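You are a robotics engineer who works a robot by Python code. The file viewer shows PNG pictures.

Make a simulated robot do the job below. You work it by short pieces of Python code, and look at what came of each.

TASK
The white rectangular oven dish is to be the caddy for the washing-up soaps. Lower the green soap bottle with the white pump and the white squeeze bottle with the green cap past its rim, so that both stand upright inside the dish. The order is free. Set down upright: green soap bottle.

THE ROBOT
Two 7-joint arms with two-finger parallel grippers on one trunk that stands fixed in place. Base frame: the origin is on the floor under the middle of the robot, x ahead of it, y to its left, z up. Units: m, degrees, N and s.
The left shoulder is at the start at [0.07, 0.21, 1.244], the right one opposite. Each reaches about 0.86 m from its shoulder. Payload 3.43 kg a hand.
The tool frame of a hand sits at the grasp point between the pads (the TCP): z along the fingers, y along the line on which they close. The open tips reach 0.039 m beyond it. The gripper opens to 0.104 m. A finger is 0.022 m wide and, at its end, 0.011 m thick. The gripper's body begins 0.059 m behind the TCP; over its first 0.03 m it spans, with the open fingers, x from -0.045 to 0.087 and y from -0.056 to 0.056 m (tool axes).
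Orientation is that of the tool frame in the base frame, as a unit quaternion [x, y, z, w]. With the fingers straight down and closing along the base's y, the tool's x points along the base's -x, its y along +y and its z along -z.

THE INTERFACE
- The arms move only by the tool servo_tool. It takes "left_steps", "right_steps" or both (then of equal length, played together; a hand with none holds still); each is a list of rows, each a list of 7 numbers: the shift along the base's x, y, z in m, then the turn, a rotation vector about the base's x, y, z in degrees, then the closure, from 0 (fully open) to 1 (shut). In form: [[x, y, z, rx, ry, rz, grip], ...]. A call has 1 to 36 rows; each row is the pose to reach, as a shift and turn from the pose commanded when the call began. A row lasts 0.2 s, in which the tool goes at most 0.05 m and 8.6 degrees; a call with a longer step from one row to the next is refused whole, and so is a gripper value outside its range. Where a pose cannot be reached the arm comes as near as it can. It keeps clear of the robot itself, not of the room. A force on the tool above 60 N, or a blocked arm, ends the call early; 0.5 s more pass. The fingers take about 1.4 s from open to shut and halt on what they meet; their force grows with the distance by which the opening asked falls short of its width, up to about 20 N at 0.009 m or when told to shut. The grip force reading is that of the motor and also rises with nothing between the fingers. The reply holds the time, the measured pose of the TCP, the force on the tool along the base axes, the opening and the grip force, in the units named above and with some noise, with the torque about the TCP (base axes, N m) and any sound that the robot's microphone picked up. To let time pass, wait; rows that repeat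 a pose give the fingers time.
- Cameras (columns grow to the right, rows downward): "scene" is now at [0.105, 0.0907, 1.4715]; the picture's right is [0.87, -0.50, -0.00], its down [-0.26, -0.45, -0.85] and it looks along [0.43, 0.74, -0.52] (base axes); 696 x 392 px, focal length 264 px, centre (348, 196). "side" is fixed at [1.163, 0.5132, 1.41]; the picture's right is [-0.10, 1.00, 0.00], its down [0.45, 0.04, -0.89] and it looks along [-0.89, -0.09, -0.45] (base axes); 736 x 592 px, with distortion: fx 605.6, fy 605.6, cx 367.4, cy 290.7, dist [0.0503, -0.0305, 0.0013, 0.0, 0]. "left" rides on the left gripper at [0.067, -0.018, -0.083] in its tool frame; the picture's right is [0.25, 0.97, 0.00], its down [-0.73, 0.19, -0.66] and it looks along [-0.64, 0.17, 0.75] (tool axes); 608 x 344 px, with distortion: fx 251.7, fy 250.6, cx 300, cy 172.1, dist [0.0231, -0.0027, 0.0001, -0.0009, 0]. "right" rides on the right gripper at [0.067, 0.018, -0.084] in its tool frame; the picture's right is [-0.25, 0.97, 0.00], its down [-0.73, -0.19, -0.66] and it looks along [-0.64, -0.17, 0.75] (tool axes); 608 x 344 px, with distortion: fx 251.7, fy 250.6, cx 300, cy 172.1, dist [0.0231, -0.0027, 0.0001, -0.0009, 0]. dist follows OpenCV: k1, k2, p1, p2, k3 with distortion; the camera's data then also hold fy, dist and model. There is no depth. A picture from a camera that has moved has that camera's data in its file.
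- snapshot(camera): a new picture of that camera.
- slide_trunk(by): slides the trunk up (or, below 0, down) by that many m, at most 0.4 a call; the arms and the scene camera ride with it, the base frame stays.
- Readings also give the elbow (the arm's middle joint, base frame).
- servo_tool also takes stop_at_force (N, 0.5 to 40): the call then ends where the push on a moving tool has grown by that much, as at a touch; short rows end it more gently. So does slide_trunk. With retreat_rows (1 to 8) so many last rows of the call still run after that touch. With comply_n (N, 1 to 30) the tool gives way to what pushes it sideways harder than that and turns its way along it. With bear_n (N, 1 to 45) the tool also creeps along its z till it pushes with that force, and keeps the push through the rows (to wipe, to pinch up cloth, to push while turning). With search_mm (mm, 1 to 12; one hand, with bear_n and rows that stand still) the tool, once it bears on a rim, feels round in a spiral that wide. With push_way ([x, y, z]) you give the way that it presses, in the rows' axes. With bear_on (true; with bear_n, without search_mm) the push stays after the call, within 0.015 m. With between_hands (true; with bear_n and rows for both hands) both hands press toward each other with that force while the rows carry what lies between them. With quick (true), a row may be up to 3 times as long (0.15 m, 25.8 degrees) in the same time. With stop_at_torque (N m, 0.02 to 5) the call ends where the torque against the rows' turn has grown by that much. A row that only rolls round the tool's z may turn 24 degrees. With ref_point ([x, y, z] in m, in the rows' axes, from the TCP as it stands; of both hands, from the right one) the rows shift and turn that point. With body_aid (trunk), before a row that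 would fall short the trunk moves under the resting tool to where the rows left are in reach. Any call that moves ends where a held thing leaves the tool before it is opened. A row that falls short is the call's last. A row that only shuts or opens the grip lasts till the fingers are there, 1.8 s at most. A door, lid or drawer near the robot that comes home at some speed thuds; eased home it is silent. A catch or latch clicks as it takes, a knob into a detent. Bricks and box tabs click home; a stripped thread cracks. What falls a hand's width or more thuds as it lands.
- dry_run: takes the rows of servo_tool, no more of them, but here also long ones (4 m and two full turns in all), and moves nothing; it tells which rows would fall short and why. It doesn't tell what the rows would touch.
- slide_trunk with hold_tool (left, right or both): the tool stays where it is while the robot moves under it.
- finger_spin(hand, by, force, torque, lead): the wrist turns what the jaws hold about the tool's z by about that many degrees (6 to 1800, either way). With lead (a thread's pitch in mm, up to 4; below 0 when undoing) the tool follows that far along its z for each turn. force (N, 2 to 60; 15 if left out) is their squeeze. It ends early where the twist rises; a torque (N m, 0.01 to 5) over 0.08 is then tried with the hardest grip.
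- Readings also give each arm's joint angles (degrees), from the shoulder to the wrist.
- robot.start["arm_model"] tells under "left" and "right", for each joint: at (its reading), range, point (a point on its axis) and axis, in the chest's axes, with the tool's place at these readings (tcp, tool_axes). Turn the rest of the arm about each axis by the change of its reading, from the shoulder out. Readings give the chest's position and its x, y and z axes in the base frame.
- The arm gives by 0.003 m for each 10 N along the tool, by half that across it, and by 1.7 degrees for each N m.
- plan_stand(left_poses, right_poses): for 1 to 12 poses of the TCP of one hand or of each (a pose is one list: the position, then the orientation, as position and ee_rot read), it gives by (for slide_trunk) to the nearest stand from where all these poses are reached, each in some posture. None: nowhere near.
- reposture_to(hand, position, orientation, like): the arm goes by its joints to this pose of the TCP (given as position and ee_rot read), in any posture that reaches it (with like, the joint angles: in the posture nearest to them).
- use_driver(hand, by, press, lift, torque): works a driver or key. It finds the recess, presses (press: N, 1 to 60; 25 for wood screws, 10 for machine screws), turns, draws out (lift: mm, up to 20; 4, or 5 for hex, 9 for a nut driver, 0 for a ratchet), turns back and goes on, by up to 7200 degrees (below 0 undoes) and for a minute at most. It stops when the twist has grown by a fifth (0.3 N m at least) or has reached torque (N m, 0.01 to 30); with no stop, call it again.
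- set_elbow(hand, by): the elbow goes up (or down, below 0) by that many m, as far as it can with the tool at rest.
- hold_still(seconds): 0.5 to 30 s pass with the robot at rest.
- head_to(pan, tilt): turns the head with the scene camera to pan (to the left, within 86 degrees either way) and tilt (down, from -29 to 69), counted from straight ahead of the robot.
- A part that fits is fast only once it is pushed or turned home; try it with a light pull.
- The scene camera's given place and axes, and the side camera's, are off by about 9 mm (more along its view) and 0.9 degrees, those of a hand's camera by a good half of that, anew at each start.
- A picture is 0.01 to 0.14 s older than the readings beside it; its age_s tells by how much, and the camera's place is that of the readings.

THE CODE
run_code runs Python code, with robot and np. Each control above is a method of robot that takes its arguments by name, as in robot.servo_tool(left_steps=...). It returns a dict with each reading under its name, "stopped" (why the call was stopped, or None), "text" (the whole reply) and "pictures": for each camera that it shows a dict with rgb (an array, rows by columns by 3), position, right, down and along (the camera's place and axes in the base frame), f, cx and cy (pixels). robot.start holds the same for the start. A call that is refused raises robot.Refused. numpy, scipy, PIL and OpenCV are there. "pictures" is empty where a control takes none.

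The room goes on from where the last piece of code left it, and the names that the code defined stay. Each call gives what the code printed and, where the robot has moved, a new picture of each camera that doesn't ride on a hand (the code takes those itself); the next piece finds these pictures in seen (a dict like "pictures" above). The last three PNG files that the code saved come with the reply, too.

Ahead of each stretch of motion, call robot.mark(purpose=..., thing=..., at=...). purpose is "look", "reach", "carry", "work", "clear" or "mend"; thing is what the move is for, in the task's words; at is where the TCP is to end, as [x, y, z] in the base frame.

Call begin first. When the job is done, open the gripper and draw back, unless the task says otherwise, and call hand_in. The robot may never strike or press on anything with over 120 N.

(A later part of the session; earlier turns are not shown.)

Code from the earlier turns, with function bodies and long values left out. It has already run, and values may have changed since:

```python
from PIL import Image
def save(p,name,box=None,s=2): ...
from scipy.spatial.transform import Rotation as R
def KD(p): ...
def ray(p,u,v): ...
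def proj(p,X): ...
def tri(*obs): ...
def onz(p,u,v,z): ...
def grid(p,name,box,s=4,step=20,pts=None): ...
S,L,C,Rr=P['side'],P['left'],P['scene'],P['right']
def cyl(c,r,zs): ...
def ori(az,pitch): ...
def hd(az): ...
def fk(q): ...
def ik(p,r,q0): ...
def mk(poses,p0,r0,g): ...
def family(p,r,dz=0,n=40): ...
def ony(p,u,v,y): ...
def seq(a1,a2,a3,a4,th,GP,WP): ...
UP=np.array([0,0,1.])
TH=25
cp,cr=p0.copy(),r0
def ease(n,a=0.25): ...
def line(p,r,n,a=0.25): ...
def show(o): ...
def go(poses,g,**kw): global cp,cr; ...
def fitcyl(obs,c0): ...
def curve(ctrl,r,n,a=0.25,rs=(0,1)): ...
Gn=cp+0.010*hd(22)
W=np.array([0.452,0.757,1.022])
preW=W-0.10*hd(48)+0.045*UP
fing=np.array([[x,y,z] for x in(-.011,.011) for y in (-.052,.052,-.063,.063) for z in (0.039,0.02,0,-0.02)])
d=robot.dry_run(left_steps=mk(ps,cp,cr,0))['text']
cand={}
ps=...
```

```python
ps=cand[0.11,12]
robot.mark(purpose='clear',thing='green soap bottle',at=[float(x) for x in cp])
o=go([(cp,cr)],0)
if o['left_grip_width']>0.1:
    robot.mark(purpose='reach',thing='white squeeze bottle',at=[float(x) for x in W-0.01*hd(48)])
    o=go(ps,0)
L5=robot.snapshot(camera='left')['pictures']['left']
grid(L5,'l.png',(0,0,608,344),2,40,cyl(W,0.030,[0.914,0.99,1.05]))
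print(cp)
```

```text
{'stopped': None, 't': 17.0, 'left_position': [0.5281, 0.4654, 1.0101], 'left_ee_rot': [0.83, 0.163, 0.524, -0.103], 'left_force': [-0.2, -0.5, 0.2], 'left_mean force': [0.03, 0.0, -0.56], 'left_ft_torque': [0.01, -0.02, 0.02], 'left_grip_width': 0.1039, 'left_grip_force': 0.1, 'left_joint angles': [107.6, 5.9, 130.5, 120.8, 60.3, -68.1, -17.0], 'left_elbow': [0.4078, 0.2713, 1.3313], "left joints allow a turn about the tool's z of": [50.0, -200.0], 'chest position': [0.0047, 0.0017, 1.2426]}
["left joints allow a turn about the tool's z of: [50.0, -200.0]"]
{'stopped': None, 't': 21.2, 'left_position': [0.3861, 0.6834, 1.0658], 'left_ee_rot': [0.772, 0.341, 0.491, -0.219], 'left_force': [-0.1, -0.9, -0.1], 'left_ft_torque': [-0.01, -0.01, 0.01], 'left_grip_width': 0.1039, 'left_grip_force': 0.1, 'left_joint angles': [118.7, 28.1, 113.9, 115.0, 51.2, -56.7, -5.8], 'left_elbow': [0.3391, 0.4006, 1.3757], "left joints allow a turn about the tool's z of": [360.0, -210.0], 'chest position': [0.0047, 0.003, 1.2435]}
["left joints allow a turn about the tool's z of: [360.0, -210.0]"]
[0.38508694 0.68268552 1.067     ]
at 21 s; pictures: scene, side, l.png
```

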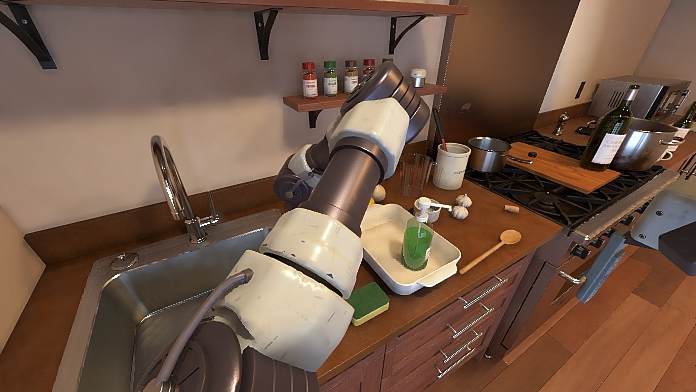

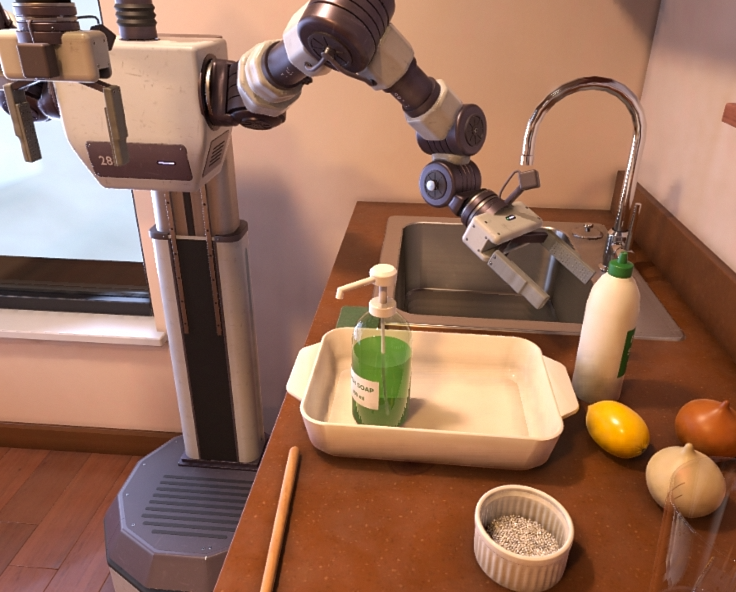

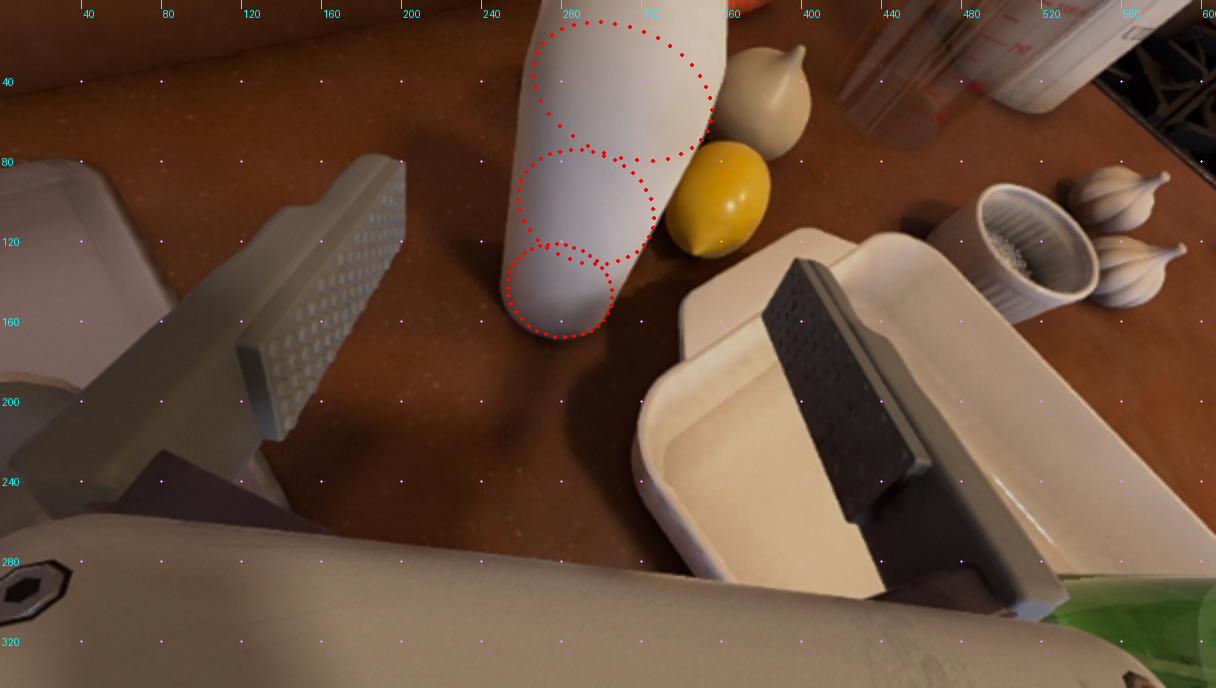

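```python
x,e=fitcyl([(L5,250.5,135),(L5,259,50),(L5,310,138),(L5,351,68),(L,338.5,195),(L,347,245),(S,573,378),(S,585,307),(S,622,388),(S,638,313)],[0.452,0.757,0.03]);print(x,e)
assert np.linalg.norm(x[:2]-[0.451,0.758])<0.005
W=np.array([x[0],x[1],1.022]);wp=W-0.008*hd(48)
robot.mark(purpose='reach',thing='white squeeze bottle',at=[float(v) for v in wp])
ps=line(wp,ori(48,TH),7,0.3)
o=go(ps+[ps[-1]],[0]*7+[1])
L6=robot.snapshot(camera='left')['pictures']['left'];save(L6,'l.png')
WP=np.array([0.522,0.600,1.022])
for az in (20,25,30):
    t_=WP-0.008*hd(az);r_=ori(az,TH)
    print(az,np.linalg.norm((t_+r_.apply([[0,.07,z] for z in np.linspace(-.1,.039,10)])-Gn)[:,:2],axis=1).min()-.038,robot.dry_run(left_steps=mk([(cp+0.1*UP,cr),(t_+0.1*UP,r_),(t_,r_),(t_-0.12*hd(az)+0.1*UP,ori(az,33))],cp,cr,1))['text'])
```

```text
[0.4498 0.7578 0.0312] [ 0.0001 -0.     -0.0022  0.0003  0.0015  0.0006 -0.0006  0.0004  0.0005 -0.0005]
{'stopped': None, 't': 25.2, 'left_position': [0.4452, 0.753, 1.0208], 'left_ee_rot': [0.772, 0.341, 0.49, -0.218], 'left_force': [0.3, 0.3, -0.1], 'left_ft_torque': [0.0, 0.01, -0.05], 'left_grip_width': 0.0505, 'left_grip_force': 17.0, 'left_joint angles': [111.4, 32.9, 126.1, 92.1, 25.8, -47.3, 16.4], 'left_elbow': [0.341, 0.4208, 1.3319], "left joints allow a turn about the tool's z of": [360.0, -200.0], 'chest position': [0.0041, 0.0042, 1.2434]}
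["left joints allow a turn about the tool's z of: [360.0, -200.0]"]
20 0.019113407659204225 every row is in reach
25 0.015860700319160738 every row is in reach
30 0.011867472090260733 every row is in reach
at 26 s; pictures: scene, side, l.png
```

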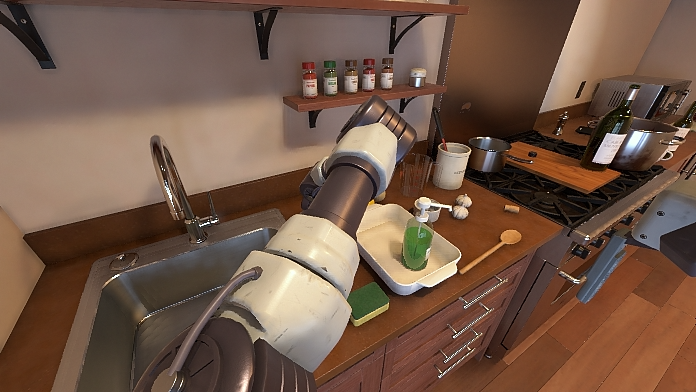

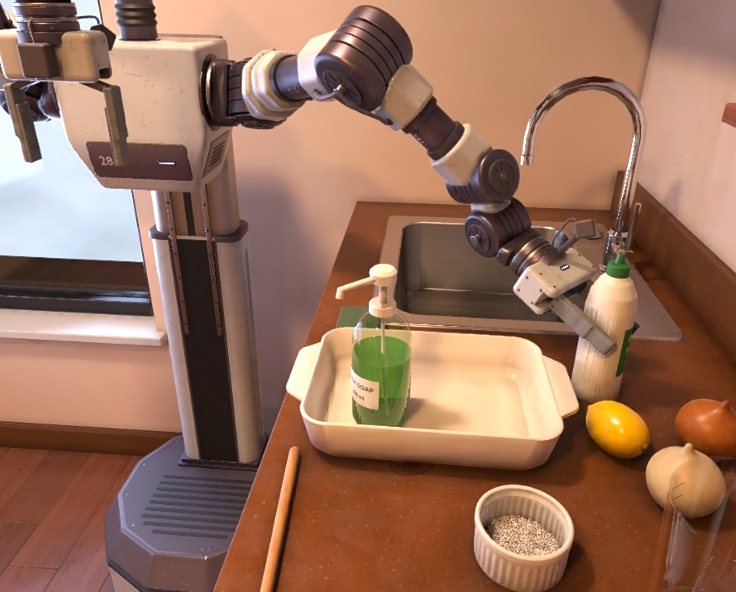

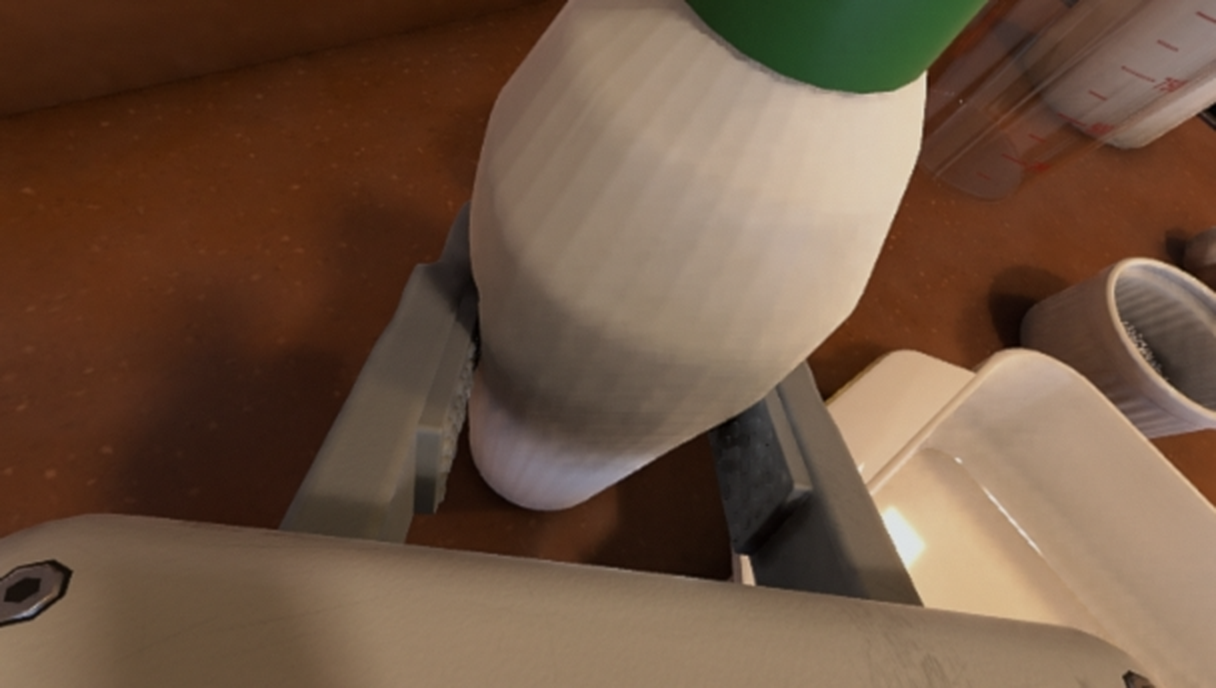

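```python
r=robot.snapshot(camera='side');print(r['text']);S2=r['pictures']['side']
box=(550,225,670,420)
a=Image.fromarray(S['rgb']).crop(box).resize((600,975),Image.BICUBIC);b=Image.fromarray(S2['rgb']).crop(box).resize((600,975),Image.BICUBIC)
im=Image.new('RGB',(1200,975));im.paste(a,(0,0));im.paste(b,(600,0));im.save('s.png')
L6=robot.snapshot(camera='left')['pictures']['left']
grid(L6,'l.png',(0,0,608,344),2,40,cyl(W,0.031,[0.914,1.05])+cyl(W,0.014,[1.093]))
```

```text
taken
at 29 s; pictures: s.png, l.png
```

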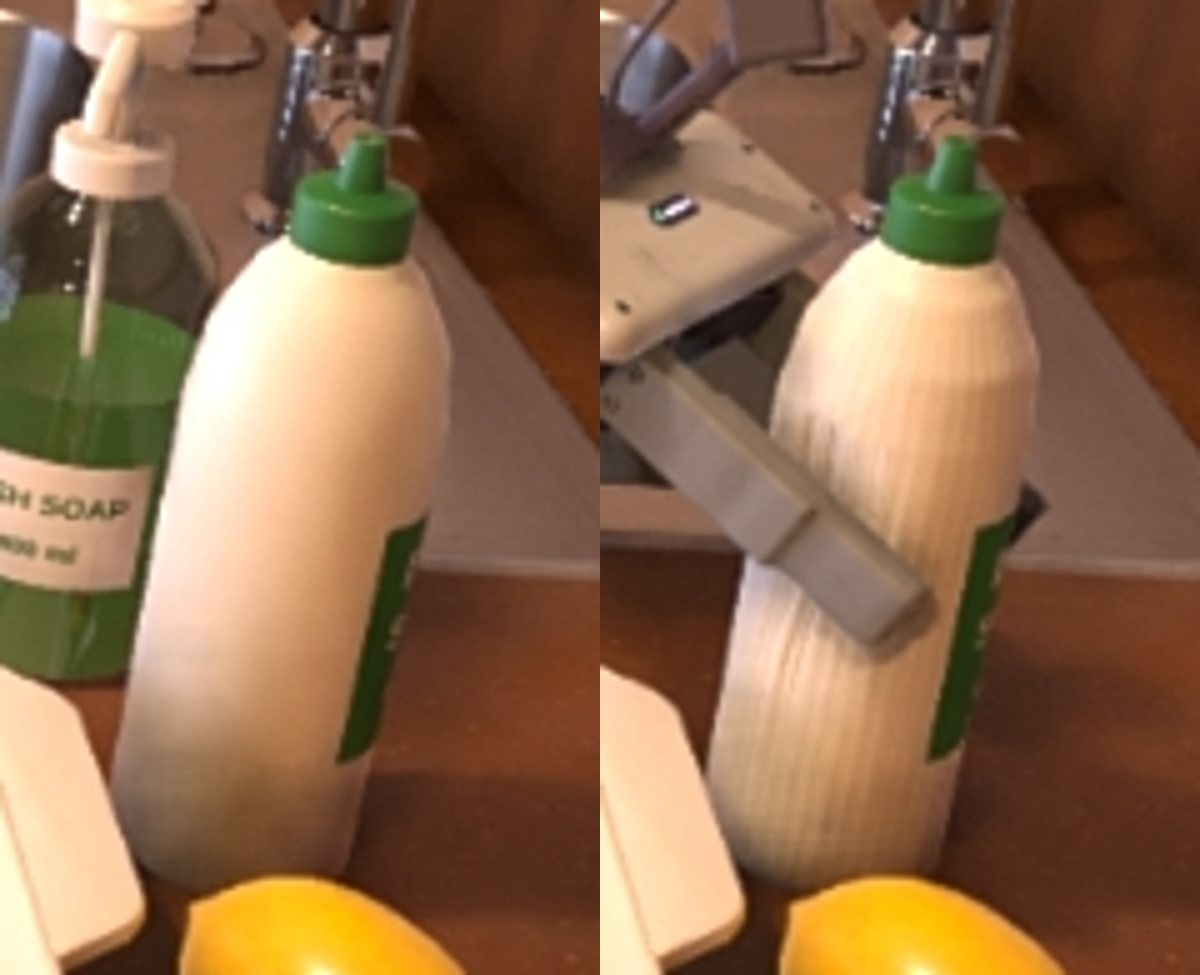

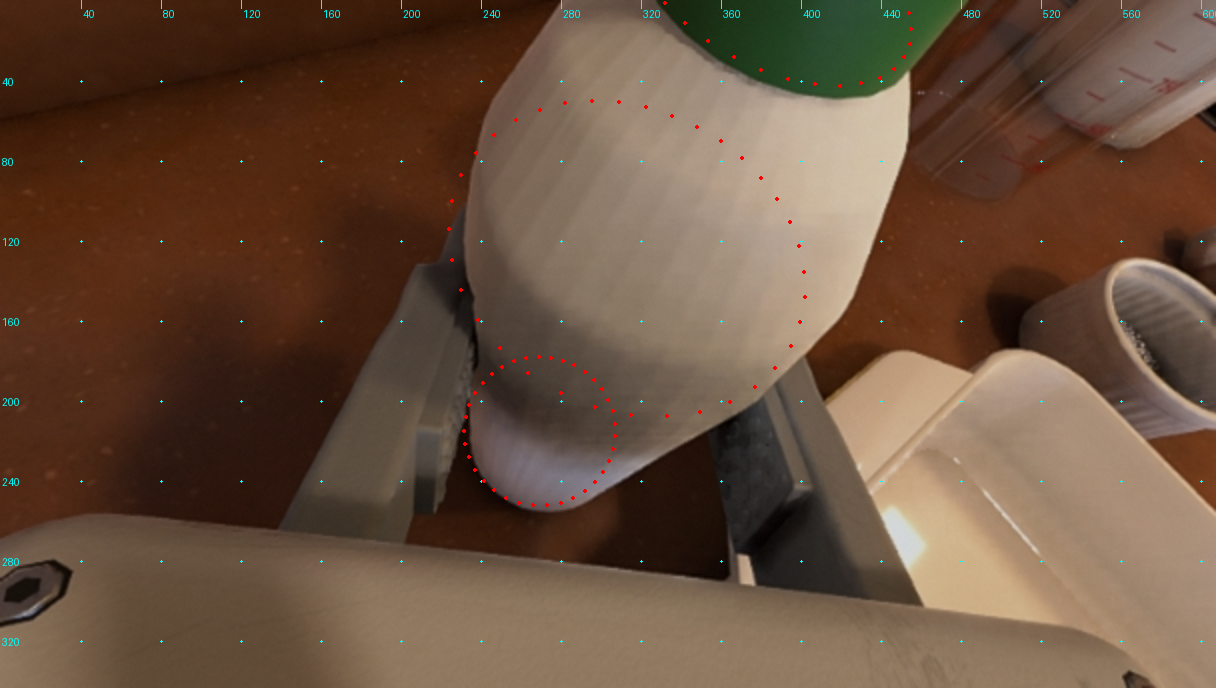

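```python
WP=np.array([0.524,0.598,1.022]);tpW=WP-0.008*hd(20)
ps=curve([cp+0.06*UP,cp+0.108*UP,tpW+0.108*UP,tpW+0.07*UP,tpW+0.022*UP],ori(20,TH),19,0.3,(0.15,0.8))
for p,r in ps: print(p.round(3),end=' ')
d=robot.dry_run(left_steps=mk(ps+[(tpW,ori(20,TH))],cp,cr,1))['text'];print(d)
if d.startswith('every'):
    robot.mark(purpose='carry',thing='white squeeze bottle',at=[float(v) for v in tpW+0.006*UP])
    o=go(ps,1)
    L7=robot.snapshot(camera='left')['pictures']['left'];save(L7,'l.png')
```

```text
[0.444 0.752 1.024] [0.444 0.752 1.031] [0.444 0.752 1.042] [0.444 0.752 1.058] [0.444 0.752 1.078] [0.444 0.752 1.102] [0.45  0.739 1.121] [0.46  0.717 1.127] [0.471 0.694 1.13 ] [0.482 0.671 1.13 ] [0.492 0.648 1.129] [0.503 0.625 1.127] [0.513 0.603 1.121] [0.516 0.595 1.1  ] [0.516 0.595 1.08 ] [0.516 0.595 1.064] [0.516 0.595 1.053] [0.516 0.595 1.046] [0.516 0.595 1.044] every row is in reach
{'stopped': None, 't': 33.2, 'left_position': [0.5171, 0.5963, 1.0468], 'left_ee_rot': [0.829, 0.145, 0.533, -0.091], 'left_force': [0.0, -0.4, 2.1], 'left_ft_torque': [0.0, 0.04, 0.01], 'left_grip_width': 0.0483, 'left_grip_force': 17.2, 'left_joint angles': [114.0, 26.6, 123.2, 103.2, 69.1, -49.5, -28.3], 'left_elbow': [0.3561, 0.3893, 1.355], "left joints allow a turn about the tool's z of": [150.0, -220.0], 'chest position': [0.0046, 0.0033, 1.2433]}
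["left joints allow a turn about the tool's z of: [150.0, -220.0]"]
at 33 s; pictures: scene, side, l.png
```

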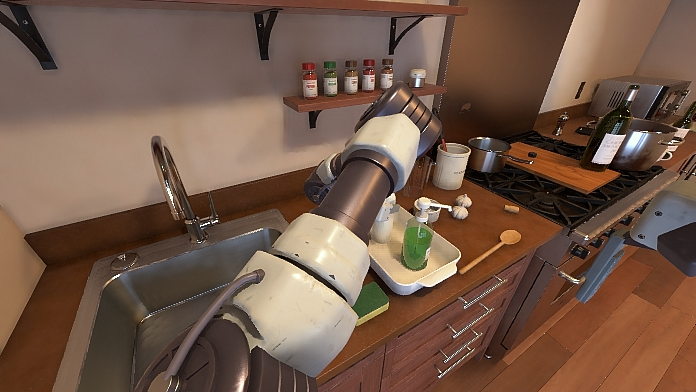

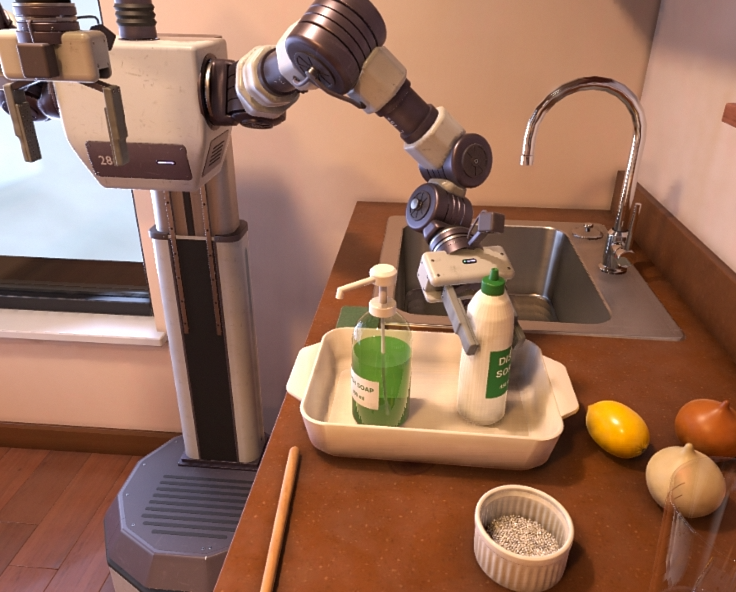

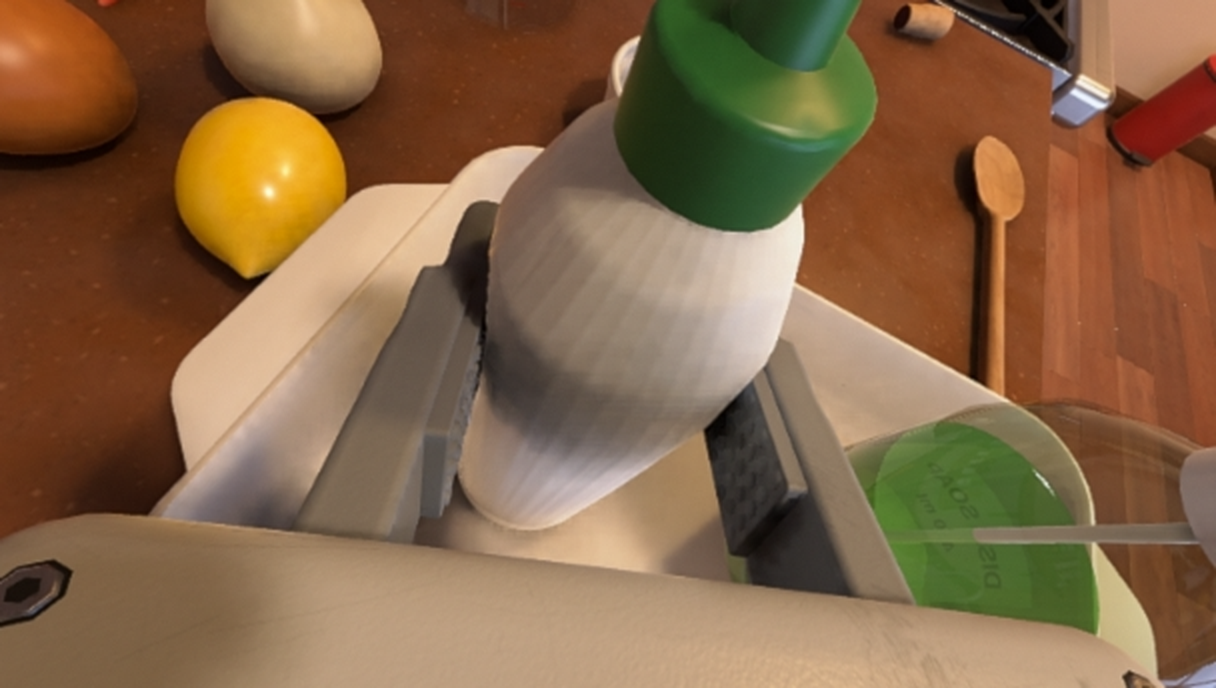

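```python
S3=seen['side']
print('cap top',tri((S3,493,280),(L7,384,33)))
print('cap base',[onz(L7,u,v,1.099) for u,v in [(310,72),(335,102),(370,115),(398,104)]])
print('base',[onz(L7,u,v,0.921) for u,v in [(230,238),(240,256),(262,264),(283,259)]],onz(S3,482,425,0.921))
Wn=np.array([0.524,0.599]);pts=cyl(Wn,0.031,[0.921,1.0,1.056])+cyl(Wn,0.014,[1.099,1.113])
grid(S3,'s.png',(420,240,580,450),5,20,pts);grid(L7,'l.png',(150,0,500,300),3,40,pts)
dif=np.abs(S3['rgb'].astype(int)-S['rgb'].astype(int)).clip(0,85)*3
Image.fromarray(dif.astype('uint8')).save('d.png')
```

```text
cap top (array([0.525 , 0.5957, 1.1098]), [0.0005, 0.0005])
cap base [array([0.5146, 0.6062, 1.099 ]), array([0.51  , 0.5972, 1.099 ]), array([0.5119, 0.5883, 1.099 ]), array([0.52  , 0.5828, 1.099 ])]
base [array([0.4931, 0.618 , 0.921 ]), array([0.4846, 0.6032, 0.921 ]), array([0.4873, 0.5841, 0.921 ]), array([0.4988, 0.5703, 0.921 ])] [0.5491 0.5974 0.921 ]
at 33 s; pictures: s.png, l.png, d.png
```

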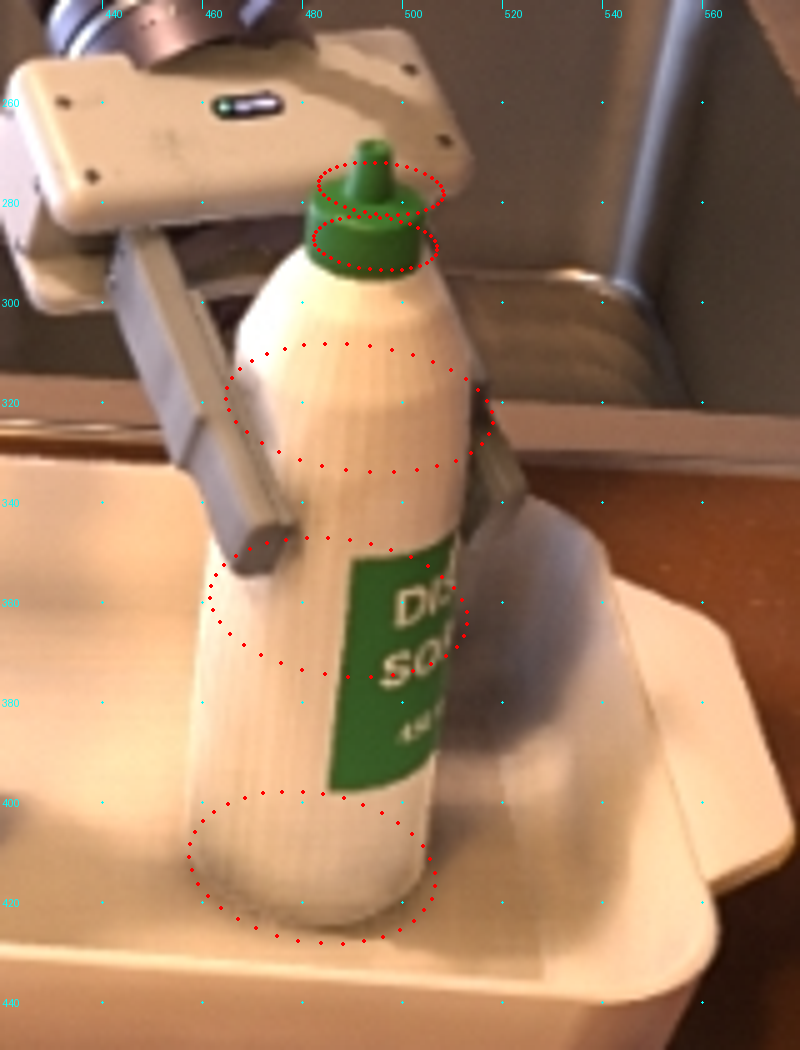

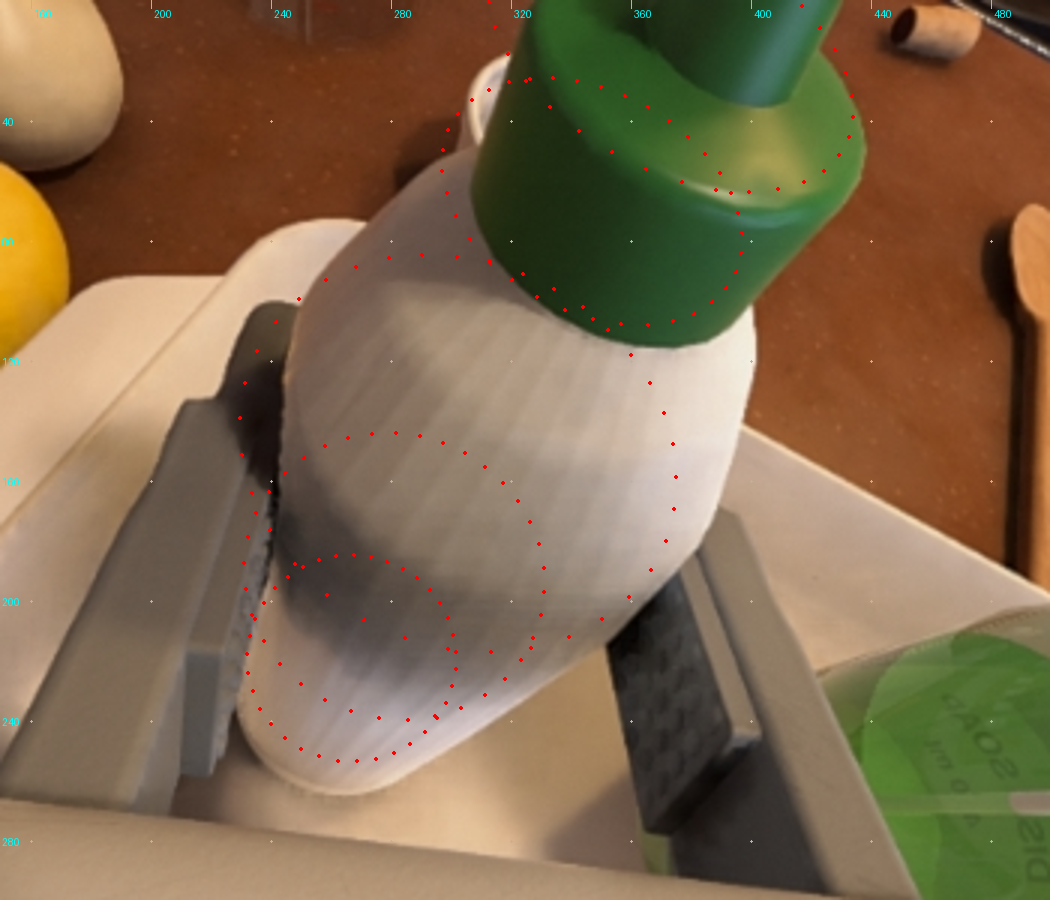

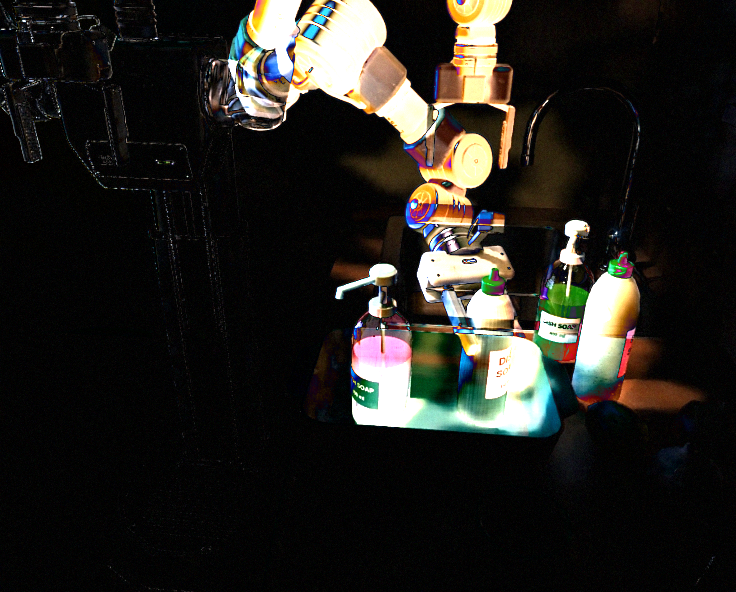

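```python
end=cp-0.135*hd(20)+0.085*UP
ps=curve([cp-0.07*hd(20)+0.033*UP,end],ori(20,35),9,0.35,(0.3,1))
d=robot.dry_run(left_steps=mk(ps,cp,cr,0))['text'];print(d)
if d.startswith('every'):
    robot.mark(purpose='clear',thing='white squeeze bottle',at=[float(v) for v in end])
    g=[0.52,0.45,0.38,0.28,0.14,0.12]
    o=go([(cp,cr)]*len(g)+ps,g+[0.12]*4+[0.08,0.04,0,0,0])
    L8=robot.snapshot(camera='left')['pictures']['left'];save(L8,'l.png')
```

```text
every row is in reach
{'stopped': None, 't': 39.8, 'left_position': [0.3914, 0.5496, 1.1292], 'left_ee_rot': [0.872, 0.152, 0.458, -0.08], 'left_force': [0.0, -0.1, 0.3], 'left_ft_torque': [0.02, 0.02, 0.01], 'left_grip_width': 0.104, 'left_grip_force': 0.1, 'left_joint angles': [144.4, 27.3, 105.6, 131.6, 71.0, -25.1, -54.3], 'left_elbow': [0.2495, 0.3979, 1.4844], "left joints allow a turn about the tool's z of": [120.0, -220.0], 'chest position': [0.0041, 0.0026, 1.2448]}
["left joints allow a turn about the tool's z of: [120.0, -220.0]"]
at 40 s; pictures: scene, side, l.png
```

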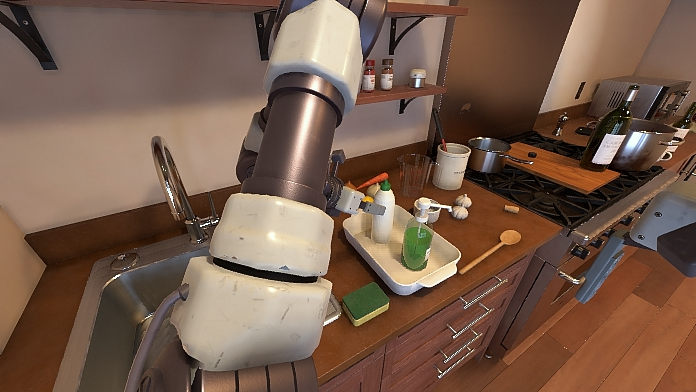

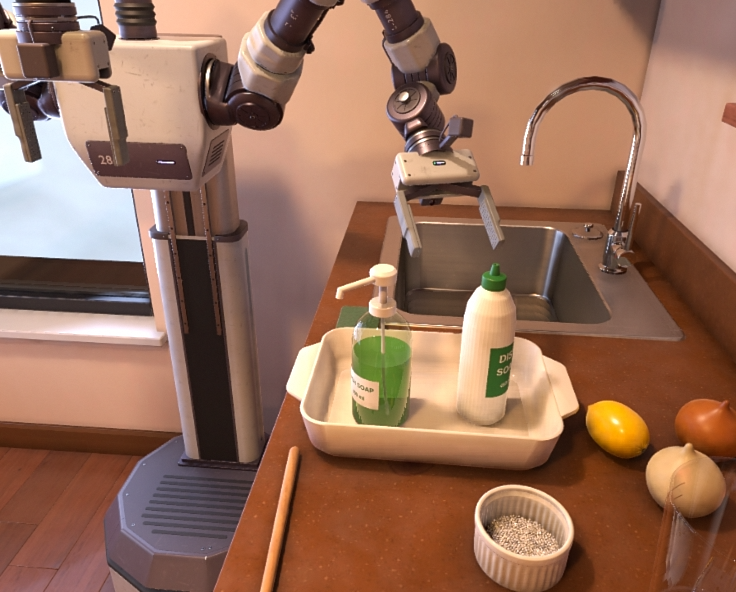

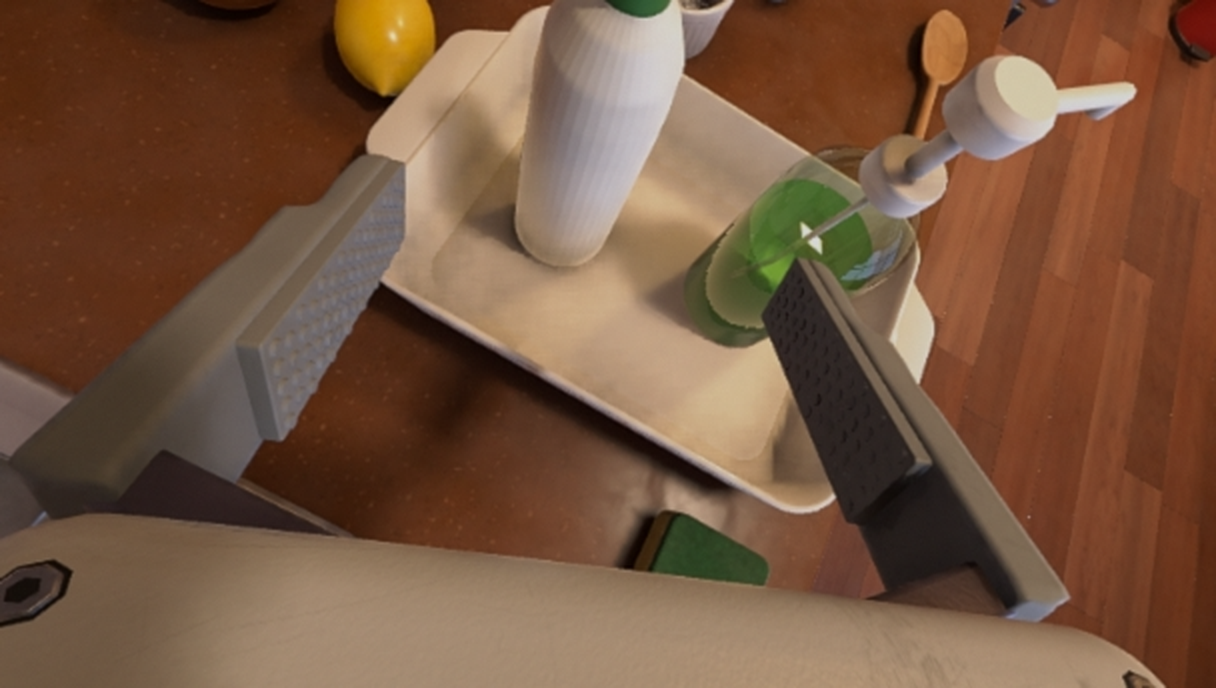

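```python
S4=robot.snapshot(camera='side')['pictures']['side'];L9=robot.snapshot(camera='left')['pictures']['left']
print('pump top',tri((S4,383,269),(L9,512,43)),'collar',tri((S4,382,301),(L9,454,86)))
pts=cyl((0.517,0.598),0.031,[0.921,1.0,1.056])+cyl((0.517,0.598),0.013,[1.11])+cyl((0.537,0.469),0.038,[0.921,1.02])+cyl((0.537,0.469),0.015,[1.12])
grid(S4,'s.png',(280,240,660,480),3,40,pts);grid(L9,'l.png',(180,0,600,280),3,40,pts)
```

```text
pump top (array([0.5368, 0.4706, 1.1234]), [0.0, 0.0]) collar (array([0.5323, 0.4705, 1.0796]), [0.0009, 0.0009])
at 40 s; pictures: s.png, l.png
```

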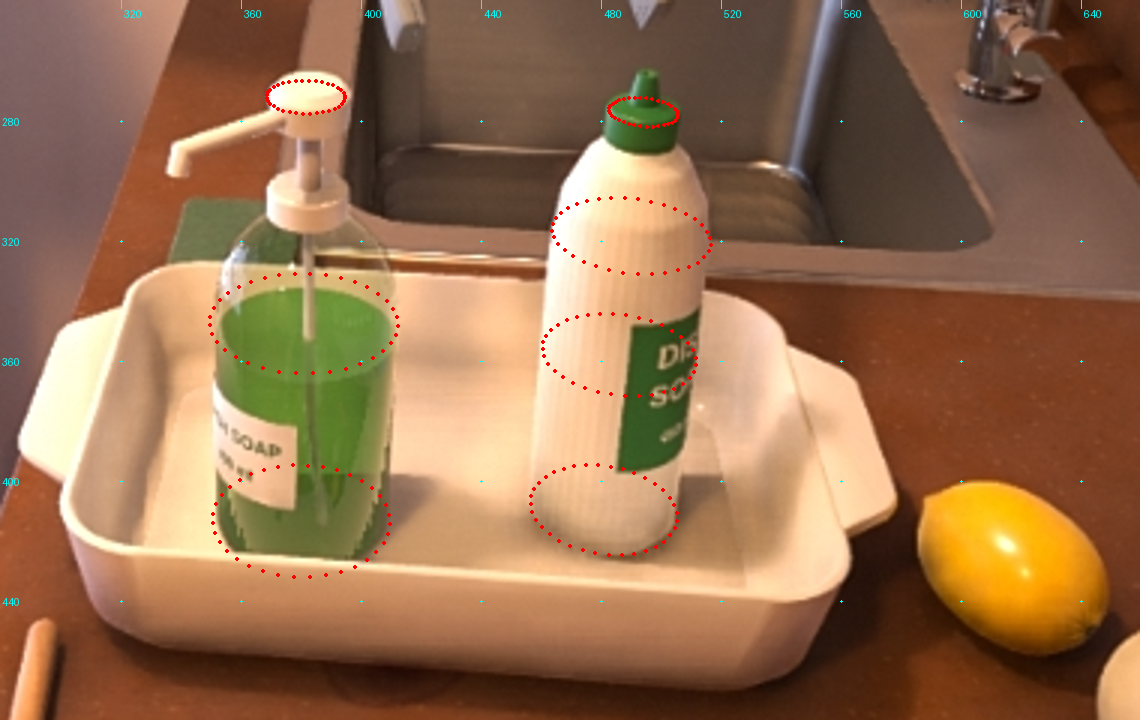

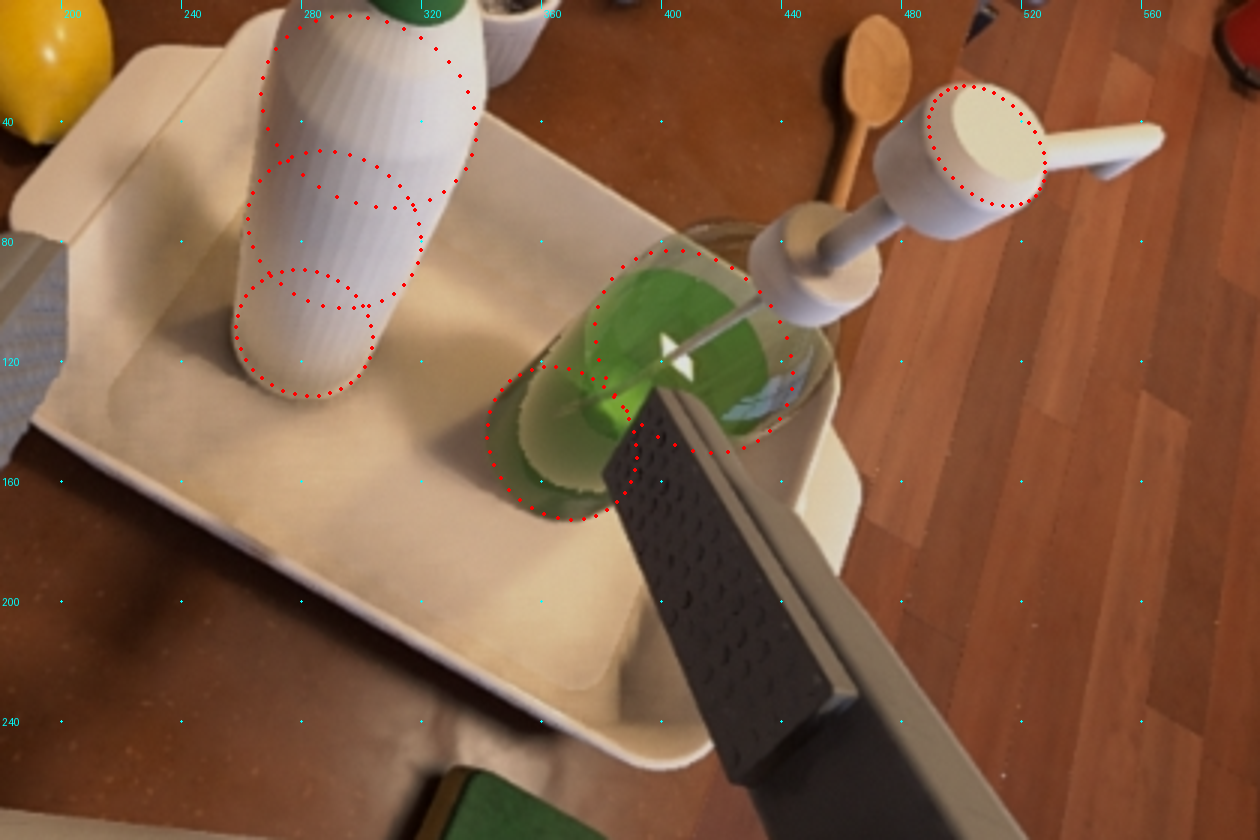

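Request:
hand_in()

```text
Handed in.
```

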